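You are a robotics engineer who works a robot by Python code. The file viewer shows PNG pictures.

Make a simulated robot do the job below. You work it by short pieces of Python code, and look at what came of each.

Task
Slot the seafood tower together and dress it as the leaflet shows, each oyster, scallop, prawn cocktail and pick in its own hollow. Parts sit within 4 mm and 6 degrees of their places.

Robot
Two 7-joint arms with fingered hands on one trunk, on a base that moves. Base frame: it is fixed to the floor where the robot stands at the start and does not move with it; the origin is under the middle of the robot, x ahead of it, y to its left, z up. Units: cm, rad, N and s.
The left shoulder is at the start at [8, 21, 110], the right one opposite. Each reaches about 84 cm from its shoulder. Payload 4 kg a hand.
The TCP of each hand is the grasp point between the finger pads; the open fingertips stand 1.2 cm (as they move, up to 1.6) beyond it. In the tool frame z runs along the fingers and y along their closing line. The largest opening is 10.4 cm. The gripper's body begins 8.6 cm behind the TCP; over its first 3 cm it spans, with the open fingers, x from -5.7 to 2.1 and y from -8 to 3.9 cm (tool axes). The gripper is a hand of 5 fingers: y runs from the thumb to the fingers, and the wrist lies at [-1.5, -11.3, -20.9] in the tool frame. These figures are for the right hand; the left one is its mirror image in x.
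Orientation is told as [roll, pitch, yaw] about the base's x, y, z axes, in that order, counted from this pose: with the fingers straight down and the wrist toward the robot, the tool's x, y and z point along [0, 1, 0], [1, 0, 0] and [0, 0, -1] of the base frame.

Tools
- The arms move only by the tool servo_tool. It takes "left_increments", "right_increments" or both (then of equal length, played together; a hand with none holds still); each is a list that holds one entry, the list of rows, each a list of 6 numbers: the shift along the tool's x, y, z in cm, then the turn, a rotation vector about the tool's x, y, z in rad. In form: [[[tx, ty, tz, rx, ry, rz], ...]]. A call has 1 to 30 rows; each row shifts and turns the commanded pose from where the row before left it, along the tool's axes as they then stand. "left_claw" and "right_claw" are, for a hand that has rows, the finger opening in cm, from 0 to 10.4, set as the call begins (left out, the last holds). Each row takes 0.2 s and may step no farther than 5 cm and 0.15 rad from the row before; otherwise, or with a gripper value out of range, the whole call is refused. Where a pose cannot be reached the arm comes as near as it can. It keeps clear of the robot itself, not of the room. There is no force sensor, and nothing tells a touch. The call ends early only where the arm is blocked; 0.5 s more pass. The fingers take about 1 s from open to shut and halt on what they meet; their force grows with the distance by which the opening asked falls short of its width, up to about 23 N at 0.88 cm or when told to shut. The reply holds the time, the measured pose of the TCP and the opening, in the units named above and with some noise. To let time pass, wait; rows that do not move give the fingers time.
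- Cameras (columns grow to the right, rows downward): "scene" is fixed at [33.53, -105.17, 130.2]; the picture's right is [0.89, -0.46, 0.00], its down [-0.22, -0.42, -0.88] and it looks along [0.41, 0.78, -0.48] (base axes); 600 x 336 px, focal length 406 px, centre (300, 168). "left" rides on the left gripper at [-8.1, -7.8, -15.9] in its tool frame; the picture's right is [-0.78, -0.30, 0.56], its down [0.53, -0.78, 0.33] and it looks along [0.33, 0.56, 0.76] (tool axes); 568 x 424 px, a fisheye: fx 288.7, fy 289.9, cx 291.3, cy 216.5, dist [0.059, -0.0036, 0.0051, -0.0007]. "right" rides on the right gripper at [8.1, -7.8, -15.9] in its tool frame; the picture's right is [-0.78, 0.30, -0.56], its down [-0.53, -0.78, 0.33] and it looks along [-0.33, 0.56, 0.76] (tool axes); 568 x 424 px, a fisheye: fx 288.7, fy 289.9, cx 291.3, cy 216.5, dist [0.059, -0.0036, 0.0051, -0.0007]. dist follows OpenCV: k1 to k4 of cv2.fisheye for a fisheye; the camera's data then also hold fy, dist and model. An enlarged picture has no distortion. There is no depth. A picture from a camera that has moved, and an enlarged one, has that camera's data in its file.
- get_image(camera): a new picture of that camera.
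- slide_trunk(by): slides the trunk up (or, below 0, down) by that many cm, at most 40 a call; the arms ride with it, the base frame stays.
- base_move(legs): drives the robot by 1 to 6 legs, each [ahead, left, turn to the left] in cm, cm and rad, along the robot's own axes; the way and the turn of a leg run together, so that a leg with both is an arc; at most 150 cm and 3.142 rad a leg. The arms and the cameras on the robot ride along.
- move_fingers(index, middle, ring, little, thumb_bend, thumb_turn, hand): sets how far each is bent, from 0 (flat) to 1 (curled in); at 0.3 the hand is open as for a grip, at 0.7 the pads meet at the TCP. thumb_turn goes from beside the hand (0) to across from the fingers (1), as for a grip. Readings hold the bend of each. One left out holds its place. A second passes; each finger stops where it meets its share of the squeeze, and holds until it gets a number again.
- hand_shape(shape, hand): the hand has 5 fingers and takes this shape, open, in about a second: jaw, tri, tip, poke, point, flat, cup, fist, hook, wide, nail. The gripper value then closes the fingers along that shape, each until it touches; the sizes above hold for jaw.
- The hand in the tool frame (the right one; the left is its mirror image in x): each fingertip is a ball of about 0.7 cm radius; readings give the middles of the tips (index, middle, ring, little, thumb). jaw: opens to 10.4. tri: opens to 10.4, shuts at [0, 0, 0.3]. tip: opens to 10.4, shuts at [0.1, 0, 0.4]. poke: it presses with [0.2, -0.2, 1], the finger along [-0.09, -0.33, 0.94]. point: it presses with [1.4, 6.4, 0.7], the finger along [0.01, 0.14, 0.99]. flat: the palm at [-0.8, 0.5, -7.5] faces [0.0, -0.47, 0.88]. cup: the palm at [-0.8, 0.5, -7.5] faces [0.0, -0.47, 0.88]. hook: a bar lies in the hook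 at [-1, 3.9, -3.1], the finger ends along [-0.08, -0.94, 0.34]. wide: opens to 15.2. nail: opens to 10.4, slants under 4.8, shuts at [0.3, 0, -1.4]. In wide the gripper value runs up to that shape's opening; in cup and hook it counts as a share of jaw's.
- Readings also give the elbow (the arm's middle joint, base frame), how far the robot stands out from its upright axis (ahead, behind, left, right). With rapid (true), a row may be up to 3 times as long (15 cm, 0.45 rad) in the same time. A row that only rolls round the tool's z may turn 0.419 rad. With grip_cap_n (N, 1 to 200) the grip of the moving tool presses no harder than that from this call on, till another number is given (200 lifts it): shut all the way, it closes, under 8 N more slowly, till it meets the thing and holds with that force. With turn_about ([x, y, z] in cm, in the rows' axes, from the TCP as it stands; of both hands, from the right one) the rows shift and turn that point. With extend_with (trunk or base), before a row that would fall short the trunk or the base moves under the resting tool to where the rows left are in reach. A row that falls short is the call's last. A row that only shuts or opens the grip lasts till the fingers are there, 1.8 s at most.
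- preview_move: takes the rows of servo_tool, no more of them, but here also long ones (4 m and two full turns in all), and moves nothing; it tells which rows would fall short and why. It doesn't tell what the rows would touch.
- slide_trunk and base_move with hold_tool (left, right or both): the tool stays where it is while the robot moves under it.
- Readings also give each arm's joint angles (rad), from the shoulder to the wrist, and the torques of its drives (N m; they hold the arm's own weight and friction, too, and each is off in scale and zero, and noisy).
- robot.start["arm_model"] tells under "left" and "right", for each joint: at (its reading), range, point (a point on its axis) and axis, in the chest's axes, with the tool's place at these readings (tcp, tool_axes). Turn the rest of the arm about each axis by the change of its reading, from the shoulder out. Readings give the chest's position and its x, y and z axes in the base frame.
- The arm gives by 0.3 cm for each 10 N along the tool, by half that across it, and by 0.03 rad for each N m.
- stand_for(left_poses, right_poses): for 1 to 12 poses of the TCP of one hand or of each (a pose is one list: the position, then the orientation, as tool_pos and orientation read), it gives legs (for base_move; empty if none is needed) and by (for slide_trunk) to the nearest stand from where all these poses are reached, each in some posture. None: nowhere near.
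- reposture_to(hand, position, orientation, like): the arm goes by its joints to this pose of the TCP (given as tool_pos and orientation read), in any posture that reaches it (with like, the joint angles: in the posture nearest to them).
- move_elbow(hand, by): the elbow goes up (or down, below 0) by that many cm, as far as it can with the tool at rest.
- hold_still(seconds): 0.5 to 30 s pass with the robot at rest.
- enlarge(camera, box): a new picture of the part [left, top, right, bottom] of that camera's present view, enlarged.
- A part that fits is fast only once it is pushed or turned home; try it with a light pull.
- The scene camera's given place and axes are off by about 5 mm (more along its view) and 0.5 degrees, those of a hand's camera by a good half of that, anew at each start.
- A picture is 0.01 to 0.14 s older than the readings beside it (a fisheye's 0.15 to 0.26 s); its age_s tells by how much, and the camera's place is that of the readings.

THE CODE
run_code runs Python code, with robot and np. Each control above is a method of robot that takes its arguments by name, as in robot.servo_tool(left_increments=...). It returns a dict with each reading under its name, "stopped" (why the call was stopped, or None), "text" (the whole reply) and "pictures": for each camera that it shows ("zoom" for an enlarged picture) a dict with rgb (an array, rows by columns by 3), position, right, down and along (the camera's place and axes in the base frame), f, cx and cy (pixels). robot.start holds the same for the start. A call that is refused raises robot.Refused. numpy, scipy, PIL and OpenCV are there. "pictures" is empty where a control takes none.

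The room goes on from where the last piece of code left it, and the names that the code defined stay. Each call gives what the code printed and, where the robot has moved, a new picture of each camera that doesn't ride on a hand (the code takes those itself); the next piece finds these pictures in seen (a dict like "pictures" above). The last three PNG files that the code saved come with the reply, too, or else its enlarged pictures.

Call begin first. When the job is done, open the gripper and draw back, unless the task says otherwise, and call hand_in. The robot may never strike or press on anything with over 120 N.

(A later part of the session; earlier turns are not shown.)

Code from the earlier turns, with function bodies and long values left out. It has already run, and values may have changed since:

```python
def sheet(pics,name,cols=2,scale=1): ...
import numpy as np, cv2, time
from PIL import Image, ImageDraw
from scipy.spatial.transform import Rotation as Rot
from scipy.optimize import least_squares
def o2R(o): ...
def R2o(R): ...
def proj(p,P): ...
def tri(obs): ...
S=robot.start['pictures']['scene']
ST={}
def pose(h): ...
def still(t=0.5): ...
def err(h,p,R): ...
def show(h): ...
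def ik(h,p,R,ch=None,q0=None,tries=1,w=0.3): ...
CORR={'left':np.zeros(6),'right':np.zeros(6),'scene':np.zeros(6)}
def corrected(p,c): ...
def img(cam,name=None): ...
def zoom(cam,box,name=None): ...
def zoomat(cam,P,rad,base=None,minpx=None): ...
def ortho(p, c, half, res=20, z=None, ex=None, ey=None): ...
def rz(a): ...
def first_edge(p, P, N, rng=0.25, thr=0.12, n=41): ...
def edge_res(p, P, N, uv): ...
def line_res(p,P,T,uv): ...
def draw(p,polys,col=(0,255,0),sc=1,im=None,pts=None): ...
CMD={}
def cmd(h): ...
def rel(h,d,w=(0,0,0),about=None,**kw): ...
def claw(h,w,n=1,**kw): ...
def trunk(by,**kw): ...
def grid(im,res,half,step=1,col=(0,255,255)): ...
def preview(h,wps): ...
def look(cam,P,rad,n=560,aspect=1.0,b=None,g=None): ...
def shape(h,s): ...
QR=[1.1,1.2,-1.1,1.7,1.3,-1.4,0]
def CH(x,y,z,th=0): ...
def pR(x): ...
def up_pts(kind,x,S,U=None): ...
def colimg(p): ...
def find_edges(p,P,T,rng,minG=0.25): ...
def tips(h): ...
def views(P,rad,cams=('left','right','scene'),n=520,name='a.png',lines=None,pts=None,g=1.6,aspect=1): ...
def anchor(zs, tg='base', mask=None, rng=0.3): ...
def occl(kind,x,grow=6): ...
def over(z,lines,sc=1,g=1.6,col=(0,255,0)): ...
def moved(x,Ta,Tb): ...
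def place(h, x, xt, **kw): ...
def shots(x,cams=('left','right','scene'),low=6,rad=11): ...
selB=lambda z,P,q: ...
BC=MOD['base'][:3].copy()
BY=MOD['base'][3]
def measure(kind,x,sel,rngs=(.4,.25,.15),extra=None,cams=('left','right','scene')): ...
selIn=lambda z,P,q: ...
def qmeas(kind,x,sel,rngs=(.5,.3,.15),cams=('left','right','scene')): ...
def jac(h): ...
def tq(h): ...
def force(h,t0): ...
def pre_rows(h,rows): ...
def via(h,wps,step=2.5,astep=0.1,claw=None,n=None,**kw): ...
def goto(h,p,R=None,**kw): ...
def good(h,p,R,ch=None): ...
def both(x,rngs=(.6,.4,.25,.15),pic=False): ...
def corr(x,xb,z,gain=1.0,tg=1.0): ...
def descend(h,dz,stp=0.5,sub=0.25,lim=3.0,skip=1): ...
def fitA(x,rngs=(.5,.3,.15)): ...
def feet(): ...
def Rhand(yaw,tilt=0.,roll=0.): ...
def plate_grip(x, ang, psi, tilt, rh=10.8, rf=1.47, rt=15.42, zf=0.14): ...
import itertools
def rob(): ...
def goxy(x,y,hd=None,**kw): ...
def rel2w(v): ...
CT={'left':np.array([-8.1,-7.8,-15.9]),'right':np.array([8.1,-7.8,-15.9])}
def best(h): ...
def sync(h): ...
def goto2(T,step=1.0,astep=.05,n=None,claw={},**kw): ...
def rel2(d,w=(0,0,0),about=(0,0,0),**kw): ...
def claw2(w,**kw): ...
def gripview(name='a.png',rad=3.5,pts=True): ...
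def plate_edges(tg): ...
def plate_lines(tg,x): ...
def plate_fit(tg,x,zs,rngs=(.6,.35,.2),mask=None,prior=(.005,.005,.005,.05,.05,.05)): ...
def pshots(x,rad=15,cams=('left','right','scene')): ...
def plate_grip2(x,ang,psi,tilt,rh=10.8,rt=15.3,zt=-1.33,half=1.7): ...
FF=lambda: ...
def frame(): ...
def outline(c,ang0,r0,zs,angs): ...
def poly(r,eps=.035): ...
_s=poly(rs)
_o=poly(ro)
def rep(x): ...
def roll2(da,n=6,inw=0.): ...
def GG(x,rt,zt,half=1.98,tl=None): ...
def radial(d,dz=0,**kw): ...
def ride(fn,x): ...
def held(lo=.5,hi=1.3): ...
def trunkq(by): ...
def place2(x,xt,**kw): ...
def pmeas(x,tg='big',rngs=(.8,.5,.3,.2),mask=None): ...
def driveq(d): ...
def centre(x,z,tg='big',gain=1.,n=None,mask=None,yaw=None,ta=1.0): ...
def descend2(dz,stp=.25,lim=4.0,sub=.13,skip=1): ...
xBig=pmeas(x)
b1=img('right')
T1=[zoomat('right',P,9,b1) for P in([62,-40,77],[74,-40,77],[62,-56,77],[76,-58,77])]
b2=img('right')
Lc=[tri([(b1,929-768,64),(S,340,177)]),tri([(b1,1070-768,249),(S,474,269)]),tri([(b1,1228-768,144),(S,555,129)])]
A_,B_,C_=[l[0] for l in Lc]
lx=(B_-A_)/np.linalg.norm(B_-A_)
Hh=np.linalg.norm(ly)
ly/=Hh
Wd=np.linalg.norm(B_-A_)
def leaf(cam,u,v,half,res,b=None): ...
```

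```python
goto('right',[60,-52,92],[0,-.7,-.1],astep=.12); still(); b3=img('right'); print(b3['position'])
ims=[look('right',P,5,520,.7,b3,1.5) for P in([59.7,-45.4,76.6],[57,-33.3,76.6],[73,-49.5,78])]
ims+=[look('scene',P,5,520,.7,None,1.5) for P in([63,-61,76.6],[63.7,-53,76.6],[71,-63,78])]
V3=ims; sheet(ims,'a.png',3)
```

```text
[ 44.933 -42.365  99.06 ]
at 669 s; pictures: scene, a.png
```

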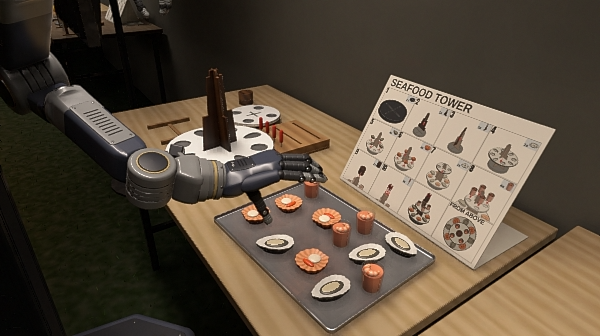

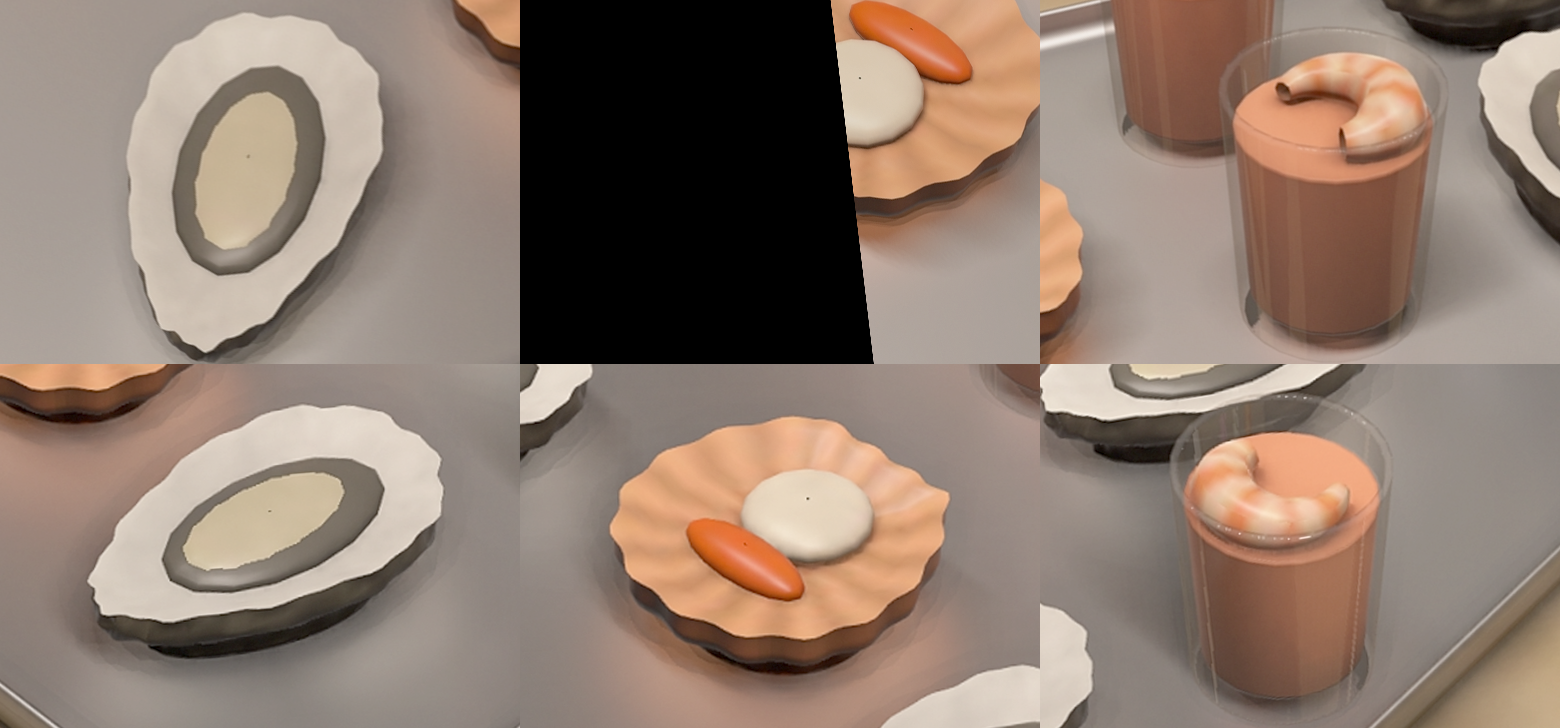

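```python
def dotz(P,rad=4.5):
    zs=[min(T1,key=lambda z:np.linalg.norm(proj(z,P)-[284,284])),zoomat('scene',P,3)]
    return zs
ITEMS=dict(O1=[59.75,-45.4],O2=[63.3,-61.0],O3=[74.5,-56.4],O4=[82.6,-57.1],S1=[68.7,-32.8],S2=[60,-33.3],S3=[73.5,-42],S4=[63.7,-53.1])
def sweep(P,mask_fn,zr):
    zs=dotz(np.r_[P,77.]); out=[]
    for zz in zr:
        a,b=[mask_fn(ortho(z,np.r_[P,zz],4.5,25)) for z in zs]; out.append((a&b).sum()/(a|b).sum())
    k=int(np.argmax(out)); return zr[k],out[k]
def largest(m,fill=True):
    n,l,st,_=cv2.connectedComponentsWithStats(m.astype(np.uint8)); 
    if n<2: return m
    c=np.array(m.shape)[::-1]/2; sc=[st[i,4]/(1+np.linalg.norm(_[i]-c)/(.15*m.shape[0]))**2 for i in range(1,n)]; m=(l==1+int(np.argmax(sc))).astype(np.uint8)
    if fill:
        cs,_=cv2.findContours(m,cv2.RETR_EXTERNAL,cv2.CHAIN_APPROX_NONE); m=np.zeros_like(m); cv2.drawContours(m,cs,-1,1,-1)
    return m>0
def hsv(im): return cv2.cvtColor(im,cv2.COLOR_RGB2HSV).astype(float)
ims=[]
for k in('O2','S4'):
    for zz in(77.0,77.5):
        P=np.r_[ITEMS[k],zz]; zs=dotz(P); a,b=[ortho(z,P,4.5,40) for z in zs]; ims.append((a//2+b//2))
for k in('O2','S4'):
    P=np.r_[ITEMS[k],77.3]; ims+= [grid(ortho(z,P,4.5,40),40,4.5,col=(0,0,255)) for z in dotz(P)]
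sheet(ims,'a.png',4)
```

```text
at 669 s; pictures: a.png
```

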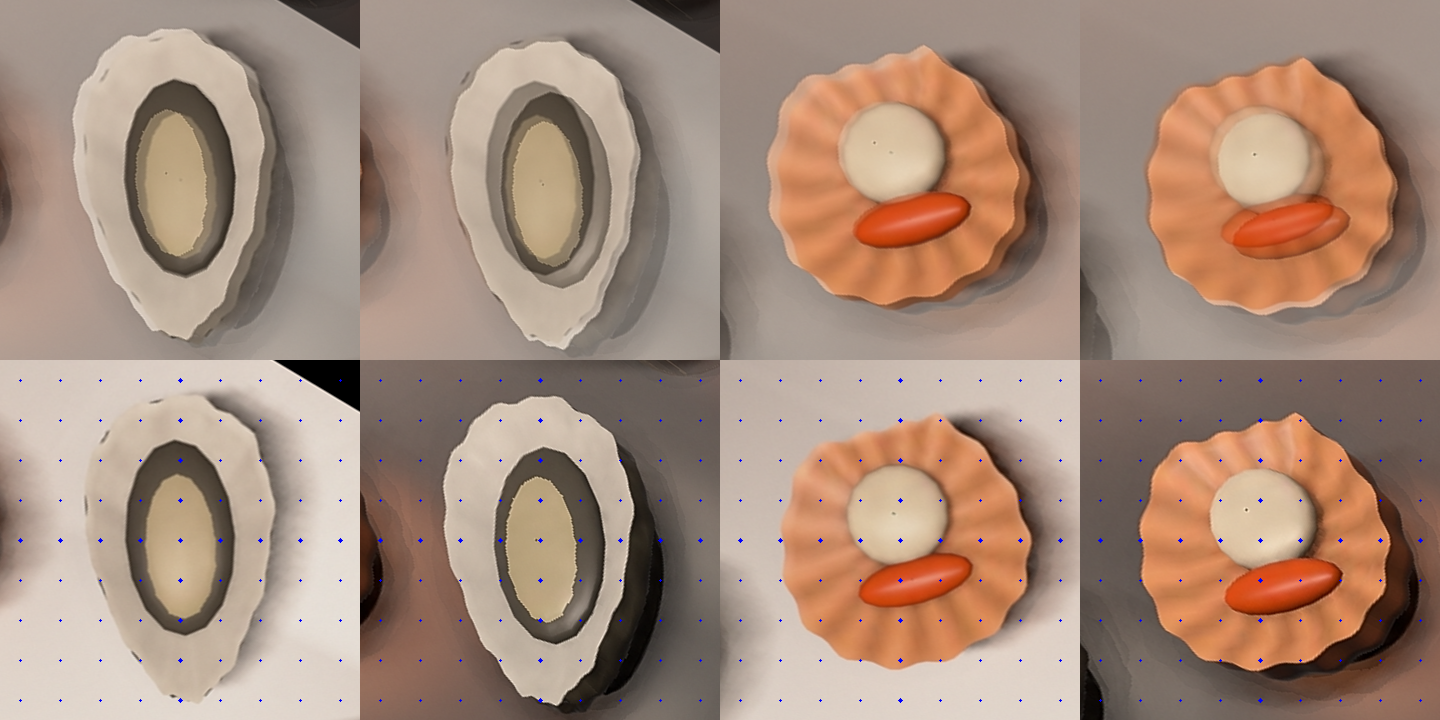

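```python
RES=50; HF=4.5
def contour(m,P):
    cs,_=cv2.findContours(m.astype(np.uint8),cv2.RETR_EXTERNAL,cv2.CHAIN_APPROX_NONE); c=max(cs,key=len)[:,0].astype(float); n=m.shape[0]
    return np.c_[P[0]-(c[:,1]-(n-1)/2)/RES,P[1]-(c[:,0]-(n-1)/2)/RES]
def ell(c):
    (cx,cy),(a,b),t=cv2.fitEllipse((c*100).astype(np.float32)); t=np.radians(t)+(np.pi/2 if b>a else 0); return np.array([cx,cy])/100,max(a,b)/200,min(a,b)/200,t
def ellp(c,a,b,z,n=20):
    t=np.arange(n)*2*np.pi/n; return np.c_[c[0]+a*np.cos(t),c[1]+b*np.sin(t),np.full(n,z)]
def resamp(c,n,z):
    from scipy.ndimage import gaussian_filter1d
    c=gaussian_filter1d(c,3,axis=0,mode='wrap'); a=np.sum(c[:,0]*np.roll(c[:,1],-1)-c[:,1]*np.roll(c[:,0],-1))
    if a<0: c=c[::-1]
    s=np.r_[0,np.cumsum(np.linalg.norm(np.diff(c,axis=0),axis=1))]; t=np.linspace(0,s[-1],n,endpoint=False)
    return np.c_[np.interp(t,s,c[:,0]),np.interp(t,s,c[:,1]),np.full(n,z)]
P=np.r_[ITEMS['O2'],77.05]; zr,zsn=dotz(P)
o=ortho(zr,P,HF,RES); ring=contour(largest(o.mean(2)<140),P); c0,a0,b0,t0_=ell(ring); print('ring',c0,a0,b0,np.degrees(t0_))
t0_=(t0_+np.pi/2)%np.pi-np.pi/2
P[2]=77.35; o=ortho(zsn,P,HF,RES); rim=contour(largest(cv2.morphologyEx((o.mean(2)>150).astype(np.uint8),cv2.MORPH_CLOSE,np.ones((5,5)))>0),P)
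rimO=(rim-c0)@rz(t0_)[:2,:2]; print(rimO.min(0),rimO.max(0))
rimO[:,1]-=(rimO[:,1].min()+rimO[:,1].max())/2
SH={'O':[(resamp(rimO,56,0.),1),(ellp([0,0],a0,b0,-.3),0)]}
P=np.r_[ITEMS['S4'],77.35]; zr,zsn=dotz(P); o=ortho(zr,P,HF,RES); h=hsv(o)
rim=contour(largest((h[...,1]>85)&(h[...,2]>150)),P)
P2=P.copy(); P2[2]=77.1; o2_=ortho(zr,P2,HF,RES); h2=hsv(o2_); inside=cv2.erode(largest((h2[...,1]>85)&(h2[...,2]>150)).astype(np.uint8),np.ones((15,15)))>0
mus=contour(largest(inside&(h2[...,1]<85)),P2); roe=contour(largest(inside&(h2[...,1]>190)),P2)
cm,am,bm,_=ell(mus); cr,ar,br,tr=ell(roe); print('muscle',cm,am,bm,'roe',cr,ar,br,np.degrees(tr),'dir',np.degrees(np.arctan2(*(cr-cm)[::-1])))
ts=np.arctan2(*(cr-cm)[::-1]); rimS=(rim-cm)@rz(ts)[:2,:2]; print(rimS.min(0),rimS.max(0),rimS.mean(0),np.linalg.norm(cr-cm))
im=np.full((500,1000,3),255,np.uint8)
def pl(c,ox,col): cv2.polylines(im,[np.c_[ox-c[:,1]*50,250-c[:,0]*50].astype(np.int32)],True,col,1)
pl(rimO,250,(0,0,0)); pl(rimO*[1,-1],250,(255,0,0)); pl(_o[:,:2]-[10.8,0],250,(0,0,255)); pl(ellp([0,0],a0,b0,0),250,(0,150,0))
pl(rimS-[.55,0],750,(0,0,0)); pl((rimS-[.55,0])*[1,-1],750,(255,0,0)); pl(_s[:,:2]-[10.8,0],750,(0,0,255)); pl((mus-cm)@rz(ts)[:2,:2]-[.55,0],750,(0,150,0)); pl((roe-cm)@rz(ts)[:2,:2]-[.55,0],750,(0,150,0))
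Image.fromarray(im).save('a.png')
```

```text
ring [ 63.365 -61.005] 2.4417291259765626 1.37027587890625 183.25941467285156
[-4.234 -2.407] [3.491 2.343]
muscle [ 64.351 -52.97 ] 1.2080082702636719 1.1819539642333985 roe [ 62.684 -53.462] 1.4875888061523437 0.5560990142822265 105.11328983306885 dir -163.56203291822976
[-2.168 -3.109] [3.898 3.108] [ 0.8   -0.004] 1.7376800429144958
at 669 s; pictures: a.png
```

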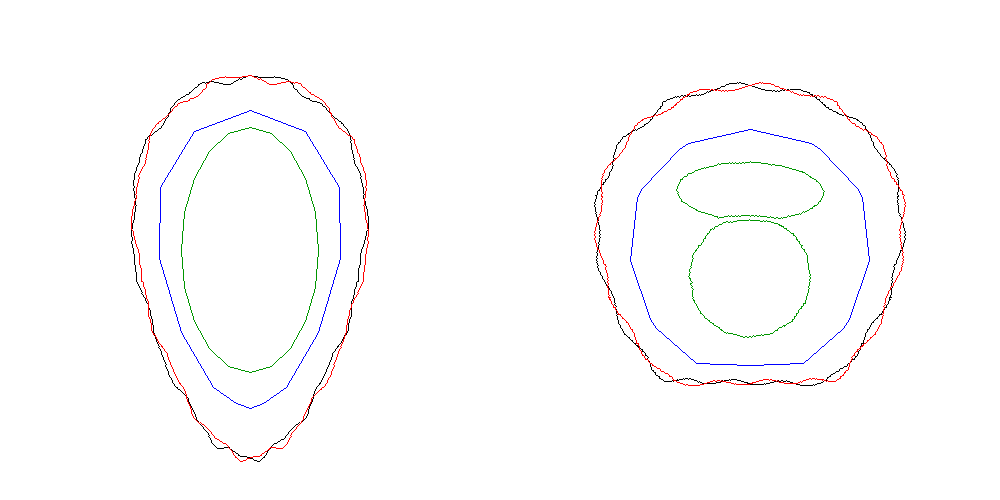

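```python
SH={'O':[(resamp(rimO+[.1,0],56,0.),1),(ellp([.1,0],a0,b0,-.3),0)],
    'S':[(resamp(rimS-[.8,0],60,0.),1),(ellp([-.8,0],1.195,1.195,-.25,14),0),(ellp([.94,0],.556,1.488,-.25,16),0)]}
def sh_lines(k,x): return [np.r_[c,c[:1]]@pR(x).T+x[:3] for c,_ in SH[k]]
def sh_fit(k,x,zs,rngs=(.5,.3,.15),prior=(.005,.005,.005,.05,.05,.02),mask=None,quiet=False):
    x=np.array(x,float); x0=x.copy(); P0=np.concatenate([c for c,_ in SH[k]]); isr=np.concatenate([np.full(len(c),r) for c,r in SH[k]])>0
    T0=np.concatenate([np.roll(c,-1,0)-np.roll(c,1,0) for c,_ in SH[k]]); T0/=np.linalg.norm(T0,axis=1)[:,None]; N0=np.cross(T0,[0,0,1.])
    for rng in rngs:
        R=pR(x); ob=[]
        for z in zs:
            P=P0@R.T+x[:3]; uv,ok=find_edges(z,P,T0@R.T,rng,.15); d=z['position']-x[:3]; d/=np.linalg.norm(d)
            if k=='S': ok&=~(isr&((N0@R.T)@d>.15))
            if d[2]<.75: ok&=isr|((N0@R.T)@d>-.2)
            if mask is not None: ok&=mask(z,P)
            ob.append((z,uv,ok))
        def f(v):
            R=pR(v); return np.concatenate([line_res(z,P0[ok]@R.T+v[:3],T0[ok]@R.T,uv[ok]) for z,uv,ok in ob if ok.sum()]+[(v-x0)*np.array(prior)])
        o=least_squares(f,x,loss='cauchy',f_scale=rng/5); x=o.x
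    r=o.fun[:-6]
    if not quiet: print(' fit',k,x[:3].round(2),np.degrees(x[3:]).round(1),'med %.3f'%np.median(np.abs(r)),'in %.2f'%(np.abs(r)<.06).mean(),[int(b[2].sum()) for b in ob])
    return x
def sh_find(k,x,zs,dy=(-.3,-.15,0,.15,.3),**kw):
    best_=None
    for d in dy:
        y=sh_fit(k,np.array(x)+[0,0,0,0,0,d],zs,(.7,.4,.2),quiet=True,**kw); P0=np.concatenate([c for c,_ in SH[k]]); T0=np.concatenate([np.roll(c,-1,0)-np.roll(c,1,0) for c,_ in SH[k]]); T0/=np.linalg.norm(T0,axis=1)[:,None]
        s=0
        for z in zs:
            P=P0@pR(y).T+y[:3]; uv,ok=find_edges(z,P,T0@pR(y).T,.2,.15); s+=(ok&(np.abs(line_res(z,P,T0@pR(y).T,uv))<.04)).sum()
        if best_ is None or s>best_[0]: best_=(s,y)
    return sh_fit(k,best_[1],zs,(.2,.15),**kw)
goto('right',[68,-55,98],[0,0,.5],astep=.12); still(); b4=img('right'); sb=img('scene')
YAW0=dict(O1=-23,O2=4,O3=-6,O4=94,S1=-77,S2=-3,S3=17,S4=197); XS={}; ims=[]
flat=(.005,.005,.005,2,2,.02)
for k in ITEMS:
    P=np.r_[ITEMS[k],77.35]; zs=[zoomat('right',P,5,b4),zoomat('scene',P,3,sb),min(T1,key=lambda z:np.linalg.norm(proj(z,P)-[284,284]))]
    print(k,end=''); XS[k]=sh_find(k[0],np.r_[P,0,0,np.radians(YAW0[k])],zs,prior=flat); ims.append(cv2.resize(over(zs[0],sh_lines(k[0],XS[k]),g=1),(360,360)))
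sheet(ims,'a.png',4)
```

```text
O1 fit O [ 59.7  -45.29  77.33] [  0.8   0.2 -24.3] med 0.013 in 0.88 [32, 67, 72]
O2 fit O [ 63.28 -61.03  77.33] [ 0.6 -0.2  3.1] med 0.012 in 0.88 [20, 68, 76]
O3 fit O [ 74.49 -56.44  77.32] [ 0.6 -0.3 -8.9] med 0.012 in 0.90 [23, 67, 74]
O4 fit O [ 82.37 -56.98  77.31] [-0.7 -0.3 94.9] med 0.018 in 0.83 [52, 68, 76]
S1 fit S [ 68.47 -33.08  77.35] [  0.3   0.6 -72.9] med 0.020 in 0.84 [26, 49, 65]
S2 fit S [ 60.05 -33.63  77.36] [ 0.6  0.5 -1.5] med 0.020 in 0.72 [33, 48, 46]
S3 fit S [ 73.48 -42.25  77.34] [-0.1 -0.  21.5] med 0.014 in 0.77 [31, 51, 66]
S4 fit S [ 63.58 -53.19  77.3 ] [ -1.    0.9 196.2] med 0.020 in 0.82 [43, 49, 77]
at 671 s; pictures: scene, a.png
```

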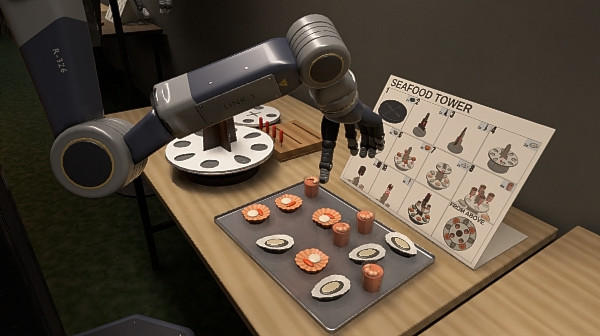

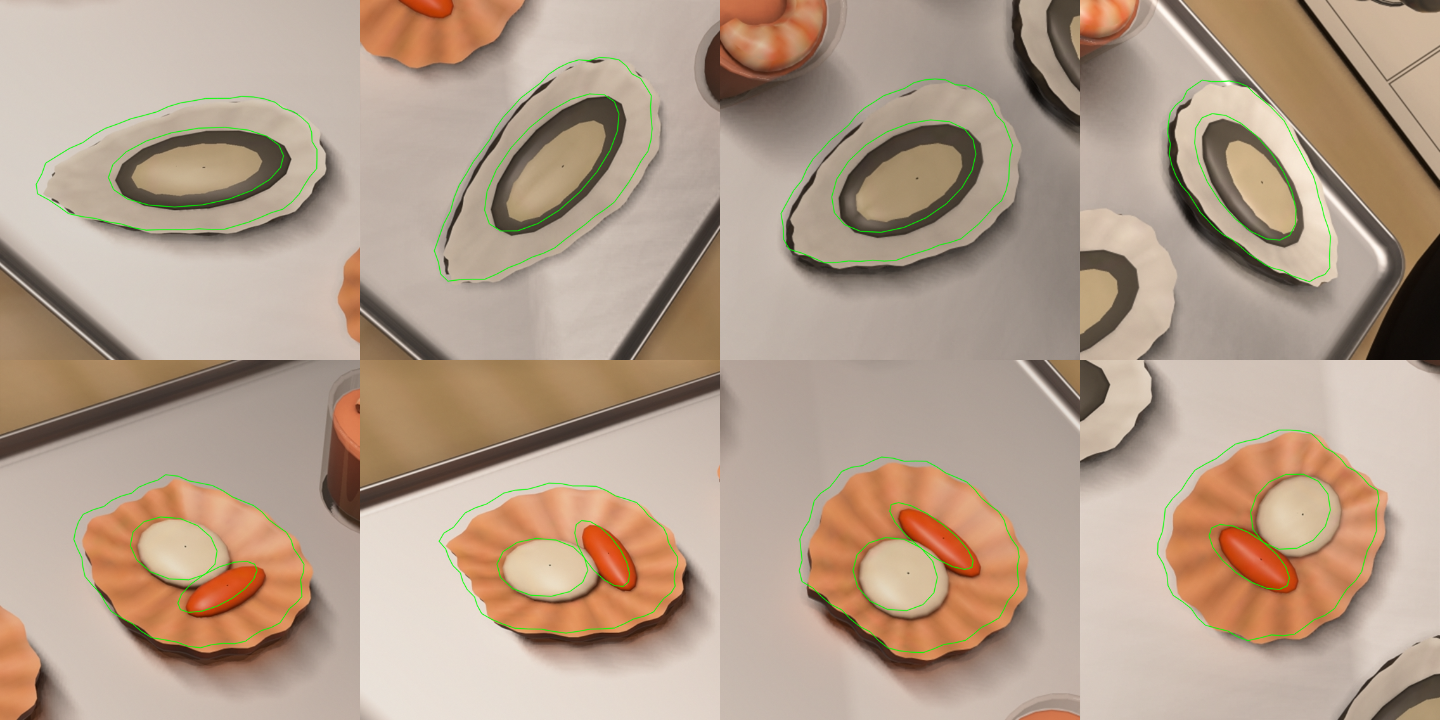

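```python
still(1); b4=img('right')
q=V3[2]; q5=V3[5]
# glass dimensions from the side views
def near(z,P): return zoomat('right',P,4.5,b4)
CK=dict(C1=[76.2,-31.8],C2=[79,-48.7],C3=[72.6,-49.6],C4=[70.5,-63.3]); ims=[]
for k in CK:
    P=np.r_[CK[k],80.5]; a=min(T1,key=lambda z:np.linalg.norm(proj(z,P)-[284,284])); s=zoomat('scene',P,3,sb)
    def m(z,zz):
        o=ortho(z,np.r_[P[:2],zz],4,25); h=hsv(o); return o
    ims+=[grid(m(a,80.5),25,4,col=(0,0,255)),grid(m(s,80.5),25,4,col=(0,0,255))]
sheet(ims,'a.png',4,1.8)
```

```text
at 672 s; pictures: scene, a.png
```

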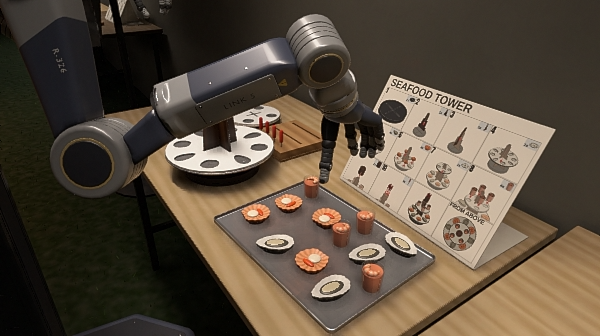

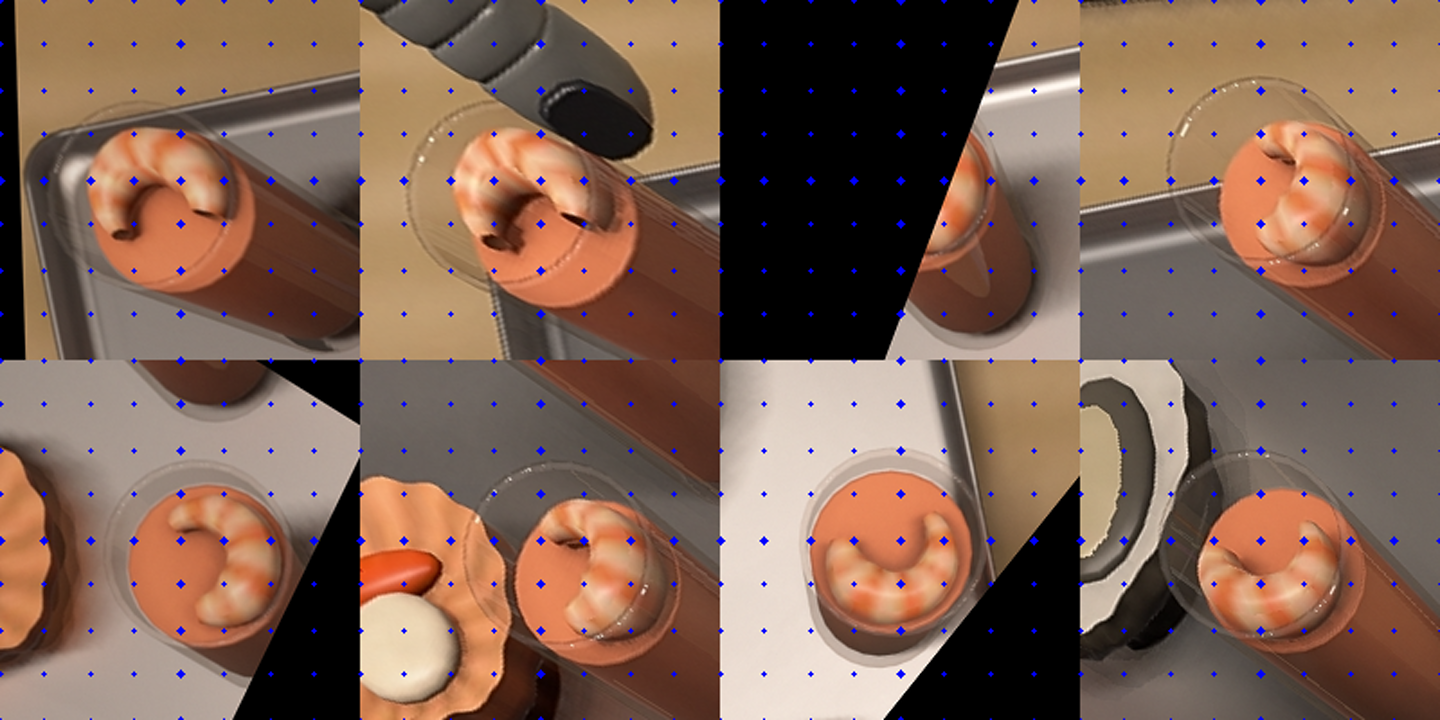

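```python
lib11=r'''
def hand_spheres(h,w,shape='tri'):
    S=[]
    def chain(pts,rs,n=3):
        for i in range(len(pts)-1):
            for t in np.linspace(0,1,n,endpoint=False): S.append(np.r_[np.array(pts[i])*(1-t)+np.array(pts[i+1])*t,rs[i]*(1-t)+rs[i+1]*t])
        S.append(np.r_[pts[-1],rs[-1]])
    def open_f(x,xm): chain([(x,w/2+.72,.38),(x,w/2+1.7,-.85),((x+xm)/2,3.05+.37*(w-.6),-3.),(xm,3.3,-8)],[.72,.87,.92,1.1])
    def curl(x,xm,dz): chain([(x,-.7,-5.5+dz),(x,0,-3.9+dz),((x+xm)/2,2.7,-3.6+dz),(xm,3.1,-8)],[.72,.87,.92,1.1])
    if shape=='tri': open_f(.85,1.1); open_f(-.87,-.9)
    else: open_f(.1,1.1); curl(-.9,-.9,.7)
    curl(-2.5,-2.7,0); curl(-3.7,-4.6,-.6)
    chain([(0,-w/2-.78,.3),(0,-w/2-1.5,-1.25),(0,-3.2-.22*w,-4.4),(0,-3.2-.08*w,-7),(0,-2.7,-9.3)],[.78,.9,1.05,1.65,1.5])
    for x,x2 in((.8,.3),(-1.7,-1.5),(-4.2,-3.3)): chain([(x,2.3,-8.8),(x,-2,-11.2),(x2,-5.5,-13.8)],[1.5,1.7,2.2])
    S+=[np.array(s) for s in((-1.5,-7.5,-16,4.6),(-1.5,-11.3,-20.9,6.5),(8.1,-7.8,-15.9,1.5),(8.8,-9,-17.5,2.8),(4.5,-8.5,-17,1.5))]
    S=np.array(S,float)
    if h=='left': S[:,0]*=-1
    return S
def sd_cyl(P,c,r,z0,z1):
    a=np.hypot(P[:,0]-c[0],P[:,1]-c[1])-r; b=np.maximum(z0-P[:,2],P[:,2]-z1); return np.hypot(np.maximum(a,0),np.maximum(b,0))+np.minimum(np.maximum(a,b),0)
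def sd_tower(P):
    Q=(P-np.r_[BC[:2],0])@rz(BY); d=np.full(len(P),99.)
    for z0,z1 in [(77,80.9),(80.9,84),(84,87.5),(87.5,91.42),(91.42,96),(96,101.3),(101.3,102.9)]:
        w=7.45 if z0<80 else (np.interp(z0,[80.9,91.4],[5.22,4.35]) if z0<91 else (np.interp(z0,[91.4,101.3],[2.8,2.15]) if z0<101 else 1.25))
        for hx,hy in((w,.3),(.3,w)):
            e=np.c_[np.abs(Q[:,0])-hx,np.abs(Q[:,1])-hy,np.maximum(z0-Q[:,2],Q[:,2]-z1)]; d=np.minimum(d,np.linalg.norm(np.maximum(e,0),axis=1)+np.minimum(e.max(1),0))
    return d
OB={}
def set_shell(k,x):
    if k[0]=='S': OB[k]=lambda P,x=x.copy():sd_cyl(P,x,3.1,x[2]-2,x[2]+.1)
    else:
        cs=[(x[:2]+a*np.array([np.cos(x[5]),np.sin(x[5])]),r) for a,r in((1.3,2.3),(0,2.33),(-1.5,1.9),(-3,1.1))]
        OB[k]=lambda P,cs=cs,z=x[2]:np.min([sd_cyl(P,c,r,z-2,z+.1) for c,r in cs],0)
def clear(h,p,R,w,shape='tri',skip=(),top=3):
    S=hand_spheres(h,w,shape); P=S[:,:3]@R.T+p
    out=sorted((round(float((f(P)-S[:,3]).min()),2),k) for k,f in OB.items() if k not in skip); return out[:top]
'''
open('lib11.py','w').write(lib11); exec(lib11)
CK=dict(C1=[75.9,-30.93],C2=[79.25,-48.66],C3=[72.35,-50.02],C4=[70.44,-63.13])
for k in XS: set_shell(k,XS[k])
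for k,c in CK.items(): OB[k]=lambda P,c=c:sd_cyl(P,c,2.08,75,80.55)
OB['tower']=sd_tower
PK=[np.array([77.43,4.86]),np.array([77.94,.91]),np.array([78.41,-3.04]),np.array([78.86,-6.99])]
for i,c in enumerate(PK): OB['P%d'%i]=lambda P,c=c:sd_cyl(P,c,.56,78,83.65)
Ln=np.cross(C_-B_,B_-np.array([86.785,-26.295,75.4])); Ln/=np.linalg.norm(Ln); Ln*=-np.sign(Ln[0]); print(Ln)
OB['leaf']=lambda P:np.hypot(np.maximum((P-B_)@Ln,0),np.hypot(np.maximum(P[:,1]+24,0),np.maximum(P[:,2]-102,0)))
TCx=np.array([61.09,-5.62])
def target(k,ang):
    a=BY+np.radians(ang); return np.r_[TCx+10.8*np.array([np.cos(a),np.sin(a)]),83.3,0,0,a]
def sh_grip(k,x,rel,off=None):
    off=(.6 if k[0]=='O' else 0.) if off is None else off
    return x[:3]+rz(x[5])@[off,0,0], Rhand(x[5]+rel)
PLAN={'O3':(0,np.pi/2),'O4':(90,-np.pi/2),'O2':(-90,np.pi/2),'O1':(180,np.pi/2)}
for k,(ang,rl) in PLAN.items():
    a=sh_grip(k,XS[k],rl); b=sh_grip(k,target(k,ang),rl)
    print(k,np.degrees(R2o(a[1])[2]).round(),clear('right',*a,5.7,skip=(k,)),np.degrees(R2o(b[1])[2]).round(),clear('right',*b,5.7))
def stand(h,poses,xs=(14,22,29),ys=(-35,-22,-10,3,15),hs=(0,),zs=(118,130),n=4):
    out=[]
    for st in itertools.product(xs,ys,zs,hs):
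        m=9; ez=999
        for p,R in poses:
            sh=np.array(st[:3],float)+rz(st[3])@[7.7,21*(1 if h=='left' else -1),0]; d=np.linalg.norm(p+R@[0,-11.3,-20.9]-sh)
            if d>57 or d<27: m=-9; break
        if m<0: continue
        for p,R in poses:
            q,e,mg,el=ik(h,p,R,CH(*st),QR); m=min(m,mg-e); ez=min(ez,el[2])
            if m<.1: break
        out.append((round(m,2),st,int(ez)))
    out.sort(key=lambda r:-r[0]); return out[:n]
for k in('O3','O4','O2'):
    ang,rl=PLAN[k]; print(k,stand('right',[sh_grip(k,XS[k],rl),sh_grip(k,target(k,ang),rl)]))
k='O1'; ang,rl=PLAN[k]; print(stand('right',[sh_grip(k,target(k,ang),rl)],xs=(5,14,22),ys=(3,15,25),hs=(0,-.4)))
```

```text
[-0.87  -0.094  0.483]
O3 81.0 [(-0.06, 'C3'), (1.03, 'C2'), (1.47, 'C4')] 103.0 [(3.32, 'P1'), (3.82, 'P2'), (4.03, 'tower')]
O4 5.0 [(-0.42, 'O3'), (3.2, 'leaf'), (5.14, 'C2')] 13.0 [(1.49, 'tower'), (12.71, 'P0'), (13.96, 'P1')]
O2 93.0 [(-0.15, 'S4'), (1.19, 'C4'), (4.23, 'O3')] 13.0 [(4.05, 'tower'), (11.89, 'P3'), (12.73, 'C1')]
O1 66.0 [(2.47, 'S4'), (3.62, 'S2'), (5.98, 'C3')] -77.0 [(4.15, 'tower'), (19.86, 'S2'), (23.48, 'S1')]
O3 [(0.61, (29, -22, 130, 0), 108), (0.59, (29, -22, 118, 0), 101), (0.53, (22, -22, 118, 0), 102), (0.42, (29, -10, 118, 0), 101)]
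O4 [(0.7, (22, -22, 130, 0), 104), (0.68, (29, -22, 130, 0), 101), (0.64, (29, -10, 130, 0), 100), (0.62, (14, -22, 118, 0), 99)]
O2 [(0.68, (22, -35, 130, 0), 103), (0.59, (14, -35, 118, 0), 101), (0.56, (22, -35, 118, 0), 101), (0.53, (22, -22, 130, 0), 100)]
[(0.63, (14, 25, 130, 0), 100), (0.62, (22, 25, 130, 0), 104), (0.61, (5, 25, 130, 0), 100), (0.51, (14, 3, 130, 0), 105)]
at 672 s; pictures: none, as the robot has not moved
```

```python
lib12=r'''
def hand_mask(h,w=None,shape='tri',grow=.15):
    def m(z,P):
        p,R=cmd(h); S=hand_spheres(h,ST[h+'_opening'] if w is None else w,shape); C=S[:,:3]@R.T+p-z['position']; D=P-z['position']; L=np.linalg.norm(D,axis=1); U=D/L[:,None]
        keep=np.linalg.norm(C,axis=1)>S[:,3]+3.5; C=C[keep]; r=S[keep,3]
        t=np.clip(U@C.T,0,L[:,None]); d=np.linalg.norm(C[None]-t[...,None]*U[:,None],axis=2)
        return (d>r+grow).all(1)
    return m
def camtcp(z,h):
    R=pose(h)[1]; return z['raw']['position']-R@CT[h]
def hover(h,k,rl,off=None,w=5.6,roll=0.,dz=3.2,lat=0.):
    p,R=sh_grip(k,XS[k],rl,off); R=R@Rot.from_rotvec([0,roll,0]).as_matrix()
    goto(h,p+[0,0,dz+5],R,astep=.12,claw=w,grip_cap_n=200); goto(h,p+[0,0,dz],R,step=1.5); still(1)
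    z=zoomat(h,XS[k][:3],5); x=sh_fit(k[0],XS[k],[z],(.4,.25,.15),prior=(.005,.005,5,5,5,.02),mask=hand_mask(h))
    d=cmd(h)[0]-camtcp(z,h); x[:3]+=d; print('  shift',(x-XS[k]).round(2),'cmd-cam',d.round(2))
    p,R=sh_grip(k,x,rl,off); R=R@Rot.from_rotvec([0,roll,0]).as_matrix(); p=p+lat*R[:,1]
    return x,p,R
'''
open('lib12.py','w').write(lib12); exec(lib12)
h='right'; k='O1'; shape(h,'tri')
x,p,R=hover(h,k,np.pi/2,w=5.7)
goto(h,p+[0,0,1.5],R,step=1); t0={h:tq(h)}; goto(h,p,R,step=.5); print(force(h,t0[h]))
print(claw(h,0,grip_cap_n=4)); still(); print(claw(h,0,grip_cap_n=7)); still(); print(force(h,t0[h]),ST[h+'_fingertips'])
V=views(p,4.5,cams=('right','scene'),n=560,aspect=.8,g=1.3)
```

```text
fit O [ 59.7  -45.47  77.33] [  0.3   0.2 -24.6] med 0.007 in 0.97 [68]
  shift [ 0.03 -0.16  0.08 -0.01 -0.   -0.  ] cmd-cam [0.02 0.02 0.08]
[ 0.218 -0.272  0.12 ]
4.24
4.02
[ 0.747  0.256 -1.952] [[0.77, 2.71, 0.42], [-0.9, 2.56, 0.36], [-2.6, -0.38, -6.51], [-3.68, -0.47, -7.0], [-0.01, -2.88, 0.26]]
at 682 s; pictures: scene, a.png
```

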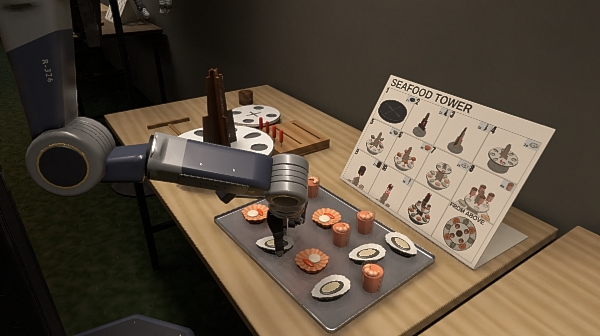

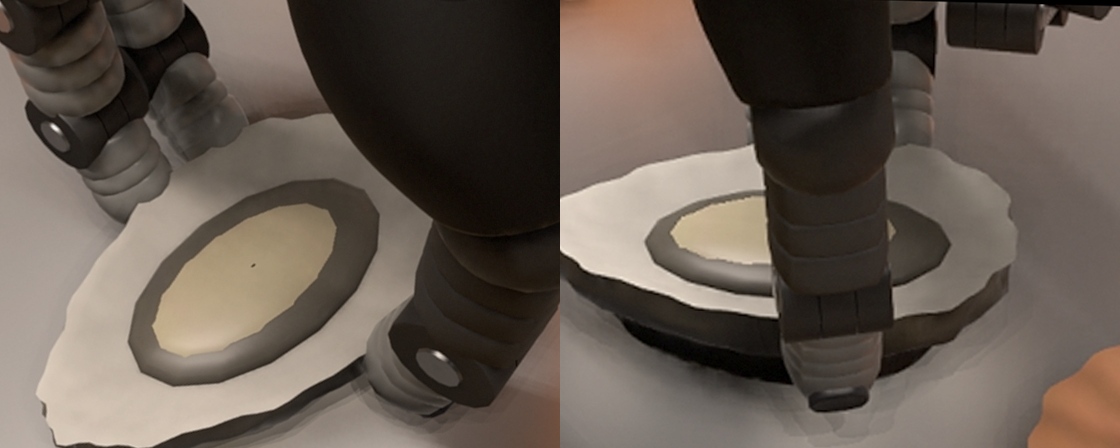

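```python
def sh_meas(h,k,x,cams=None,rngs=(.5,.3,.15),pic='a.png',extra=None,wait=1,prior=(.005,.005,.005,.05,.05,.02)):
    still(wait); zs=[zoomat(c,x[:3],5 if c!='scene' else 3) for c in (cams or (h,'scene'))]; zs=[z for z in zs if z is not None]
    hm=hand_mask(h); m=hm if extra is None else (lambda z,P:hm(z,P)&extra(z,P))
    y=sh_fit(k[0],x,zs,rngs,prior=prior,mask=m)
    if pic: sheet([over(z,sh_lines(k[0],y),g=1.1) for z in zs],pic,len(zs))
    return y
rel(h,[0,0,2.5],step=.5); x=sh_meas(h,k,x+[0,0,2.5,0,0,0]); print(ST[h+'_opening'])
still(5); x=sh_meas(h,k,x); print(ST[h+'_opening'])
```

```text
fit O [ 59.64 -45.44  79.78] [  0.8   0.  -24.7] med 0.008 in 0.98 [50, 45]
4.04
 fit O [ 59.63 -45.41  79.8 ] [  0.7   0.5 -25. ] med 0.010 in 0.98 [51, 48]
4.02
at 690 s; pictures: scene, a.png
```

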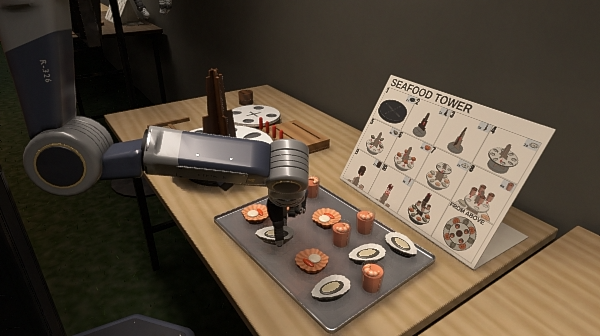

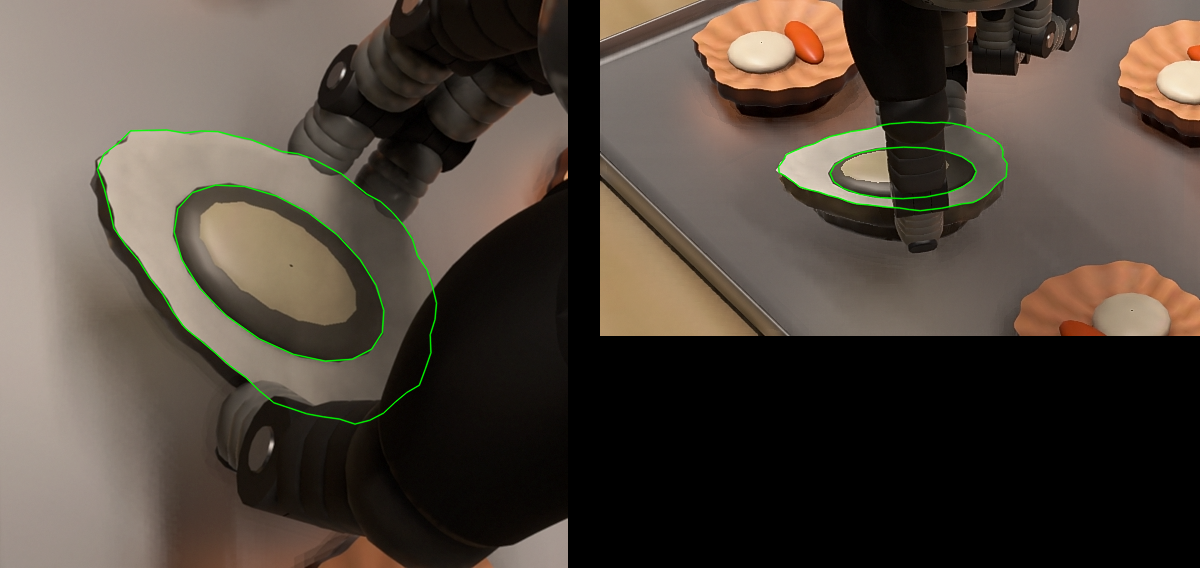

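```python
def carry(h,x,wps,**kw):
    Ta=cmd(h); via(h,wps,**kw); return moved(x,Ta,cmd(h))
def holdok(h,lo,hi):
    if not lo<ST[h+'_opening']<hi: raise RuntimeError('grip changed %s'%ST[h+'_opening'])
x=carry(h,x,[([58,-45,90],None)],step=1.5)
x=carry(h,x,[([52,-42,90],[0,0,0])],step=1.5,astep=.08); show(h)
x=ride(lambda:goxy(18,0),x); holdok(h,3.5,4.5); show(h); show('left')
x=carry(h,x,[([47,-12,90],[0,0,-1.34])],step=1.5,astep=.08); show(h); holdok(h,3.5,4.5)
```

```text
right pos [52.04, -41.79, 90.08] ori [-0.004, 0.001, 0.001] open 3.87 q [1.34, -0.845, -0.546, 2.086, 0.175, -0.963, -1.103] elb [21.85, -20.93, 116.11]
drive None  [18.11, 0.17, 0.003]
open 3.7 3.98
right pos [49.81, -19.82, 90.1] ori [-0.005, 0.0, 0.003] open 3.98 q [1.34, -0.843, -0.546, 2.087, 0.173, -0.967, -1.103] elb [19.52, 1.7, 116.05]
left pos [50.9, 41.91, 114.01] ori [0.001, -0.2, -0.614] open 3.7 q [1.866, 0.85, -0.965, 1.817, 1.611, -1.693, -0.848] elb [17.79, 41.3, 114.05]
Traceback (most recent call last):
  File "code106", line 9, in <module>
    x=carry(h,x,[([47,-12,90],[0,0,-1.34])],step=1.5,astep=.08); show(h); holdok(h,3.5,4.5)
  File "code106", line 3, in carry
    Ta=cmd(h); via(h,wps,**kw); return moved(x,Ta,cmd(h))
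               ~~~^^^^^^^^^^^^
  File "code41", line 12, in via
    if np.abs(np.array(rows)[:,:3]).sum()>3 or np.abs(np.array(rows)[:,3:]).sum()>0.1: pre_rows(h,rows if len(rows)<=30 else path_rows(p0,Ra,W,10,.35))
                                                                                       ~~~~~~~~^^^^^^^^^^^^^^^^^^^^^^^^^^^^^^^^^^^^^^^^^^^^^^^^^^^^^^^^
  File "code41", line 7, in pre_rows
    raise RuntimeError('PREVIEW '+' | '.join(l for l in r['text'].split('\n') if 'fingertips' not in l))
RuntimeError: PREVIEW right hand would fall short: row 8, 9, 10, 11, 12, 13, 14, 15, 16, 17 (row 8: the arm would meet the robot's body; short by 0.5 cm and 0.07 rad; another posture of the arm reaches the last pose; with extend_with the robot looks for a place from which the rows are in reach)
at 699 s; pictures: scene
```

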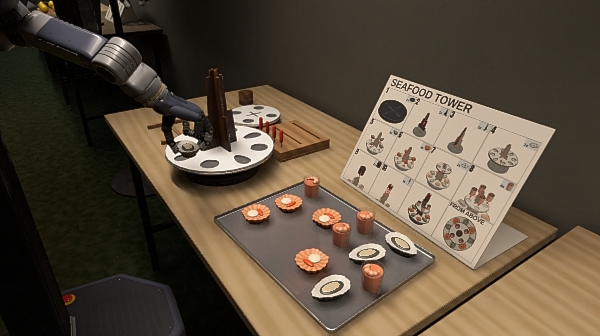

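```python
goto('left',[48,24,116],[0,-.2,-.6]); show('left')
print(ik(h,*cmd(h),q0=QR)); print(ik(h,[50,-8,84],o2R([0,0,-1.34]),CH(16,18,134),q0=QR)); print(ik(h,[50,-8,84],o2R([0,0,-1.34]),CH(16,18,134)))
C0=cmd(h); goxy(16,17,hold_tool='right'); CMD[h]=C0; show(h); show('left'); print(err(h,*C0)); holdok(h,3.5,4.5)
preview(h,[([47,-12,90],[0,0,-1.34]),([50,-8,84],None)])
```

```text
left pos [47.71, 23.78, 115.99] ori [0.003, -0.199, -0.606] open 3.7 q [1.719, 0.48, -0.89, 2.464, 1.382, -1.883, -0.358] elb [22.34, 33.38, 107.16]
(array([ 1.451,  1.04 , -2.566,  2.08 , -0.171, -1.007,  1.491]), 0.02, 0.0, array([ 28.098, -47.527, 120.983]))
(array([ 1.293,  0.584, -2.168,  1.681, -0.033, -1.738,  2.2  ]), 0.0, 0.27, array([ 26.995, -20.136, 109.684]))
(array([ 0.936, -0.335, -0.872,  1.681, -0.893, -1.311,  1.396]), 0.0, 0.7, array([ 16.005,   5.13 , 106.112]))
drive None  [15.76, 17.01, 0.008]
right pos [49.88, -19.61, 90.03] ori [-0.005, 0.0, 0.001] open 3.93 q [1.489, -0.208, -0.52, 1.864, 0.44, -1.323, -1.028] elb [22.14, 3.73, 105.84]
left pos [45.64, 40.74, 115.9] ori [0.003, -0.199, -0.607] open 3.7 q [1.724, 0.469, -0.897, 2.463, 1.374, -1.885, -0.367] elb [20.43, 50.03, 107.44]
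(array([ 0.1  , -0.108,  0.   ]), array([0.005, 0.   , 0.   ]))
right preview: every row is in reach
at 706 s; pictures: scene
```

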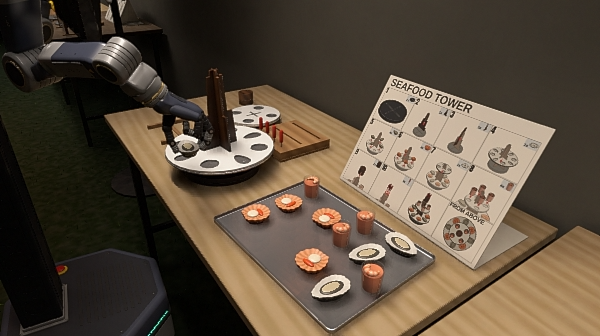

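```python
lib13=r'''
def obs_mask(skip=()):
    def m(z,P):
        D=z['position']-P; L=np.linalg.norm(D,axis=1); U=D/L[:,None]; ok=np.ones(len(P),bool); t=np.r_[np.arange(.6,8,.35),np.arange(8,30,.6)]
        Q=(P[:,None]+t[None,:,None]*U[:,None]).reshape(-1,3)
        for k,f in OB.items():
            if k in skip or k=='leaf': continue
            ok&=(f(Q).reshape(len(P),-1)>.15).all(1)
        return ok
    return m
def anchor_plate(zs,tg,xp,mask,rng=.35):
    h=zs[0]['cam']
    if h=='scene': return zs
    P0,N0=plate_edges(tg); R=pR(xp); P=P0@R.T+xp[:3]; N=N0@R.T; c=np.zeros(6); c0=CORR[h]; vis=mask(zs[0],P)
    if tg=='big': vis&=np.hypot(P0[:,0],P0[:,1])>6
    for it,rg in enumerate((rng,.22)):
        z=corrected(zs[0],c0+c); uv,ok,off=first_edge(z,P,N,rg,.08); ok&=vis
        def f(v): return np.r_[edge_res(corrected(zs[0],c0+v),P[ok],N[ok],uv[ok]),v/np.array([.07,.07,.07,.001,.001,.001])*0.015]
        o=least_squares(f,c,loss='cauchy',f_scale=0.03,x_scale=[.05,.05,.05,.001,.001,.001]); c=o.x
    print(' anchor',h,c[:3].round(2),(c[3:]*1000).round(1),'med %.3f'%np.median(np.abs(o.fun[:-6])),ok.sum())
    return [corrected(z,c0+c) for z in zs]
def on_plate(h,k,x,cams=None,rngs=(.5,.3,.15),pic='a.png',wait=1,prior=(.005,.005,.005,.05,.05,.02)):
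    still(wait); set_shell(k,x); hm=hand_mask(h); om=obs_mask(); om2=obs_mask((k,)); zs=[]
    for c in cams or (h,'scene'):
        b=img(c); z=zoomat(c,x[:3],5 if c!='scene' else 3,b)
        if z is None: continue
        if c!='scene':
            zp=zoomat(c,(xBig[:3]*[1,1,1]+x[:3])/2,13,b) or b; z=anchor_plate([zp,z],'big',xBig,lambda z,P:hm(z,P)&om(z,P))[1]
        zs.append(z)
    y=sh_fit(k[0],x,zs,rngs,prior=prior,mask=lambda z,P:hm(z,P)&om2(z,P)); set_shell(k,y)
    if pic: sheet([draw(z,plate_lines('big',xBig),(0,120,255),im=over(z,sh_lines(k[0],y),g=1.1)) for z in zs],pic,len(zs))
    return y
def offs(x,xt):
    d=rz(-xt[5])@(x[:3]-xt[:3]); foot=rz(-xt[5])@(x[:3]-2*pR(x)[:,2]-xt[:3]); dy=(x[5]-xt[5]+np.pi)%(2*np.pi)-np.pi
    print('   off rim',d.round(2),'foot',foot[:2].round(2),'tilt',np.degrees(x[3:5]).round(1),'yaw',round(np.degrees(dy),1)); return d,dy
def near_yaw(xt,x):
    xt=xt.copy(); xt[5]=x[5]+(xt[5]-x[5]+np.pi)%(2*np.pi)-np.pi; return xt
'''
open('lib13.py','w').write(lib13); exec(lib13)
x=carry(h,x,[([47,-12,90],[0,0,-1.34])],step=1.5,astep=.08); show(h); holdok(h,3.5,4.5)
still(1); zs=[zoom('scene',[160,110,280,177])]; om=obs_mask(); hm=hand_mask(h)
xBig=plate_fit('big',[61.09,-5.62,81.9,0,0,BY],zs,(.4,.25,.15),mask=lambda z,P:hm(z,P)&om(z,P)&(np.hypot(*(P[:,:2]-TCx).T)>6),prior=(.005,.005,9,9,9,.05)); TCx=xBig[:2].copy()
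def target(k,ang):
    a=xBig[5]+np.radians(ang); return np.r_[TCx+10.8*np.array([np.cos(a),np.sin(a)]),83.3,0,0,a]
xt=near_yaw(target(k,180),x); up=lambda xt,dz:xt+np.array([0,0,dz,0,0,0])
place(h,x,up(xt,5),step=1.5); place(h,up(xt,5),up(xt,1.4),step=1); x=on_plate(h,k,up(xt,1.4)); offs(x,xt)
```

```text
right pos [46.88, -11.78, 90.05] ori [-0.003, -0.005, -1.336] open 3.96 q [1.581, -0.902, -0.843, 1.946, -1.122, -0.796, 0.808] elb [22.68, 20.31, 117.38]
 fit big [61.054 -5.62  81.899] [0.0002, -0.0006, 0.2273] med 0.012 in 0.99 [189]
 anchor right [-0.05  0.06 -0.11] [ 4.3 -0.7  2.3] med 0.020 117
 fit O [50.43 -7.7  84.55] [  -0.6   -1.3 -167.6] med 0.010 in 0.94 [53, 29]
   off rim [ 0.02 -0.37  1.25] foot [ 0.06 -0.39] tilt [-0.6 -1.3] yaw -0.7
at 714 s; pictures: scene, a.png
```

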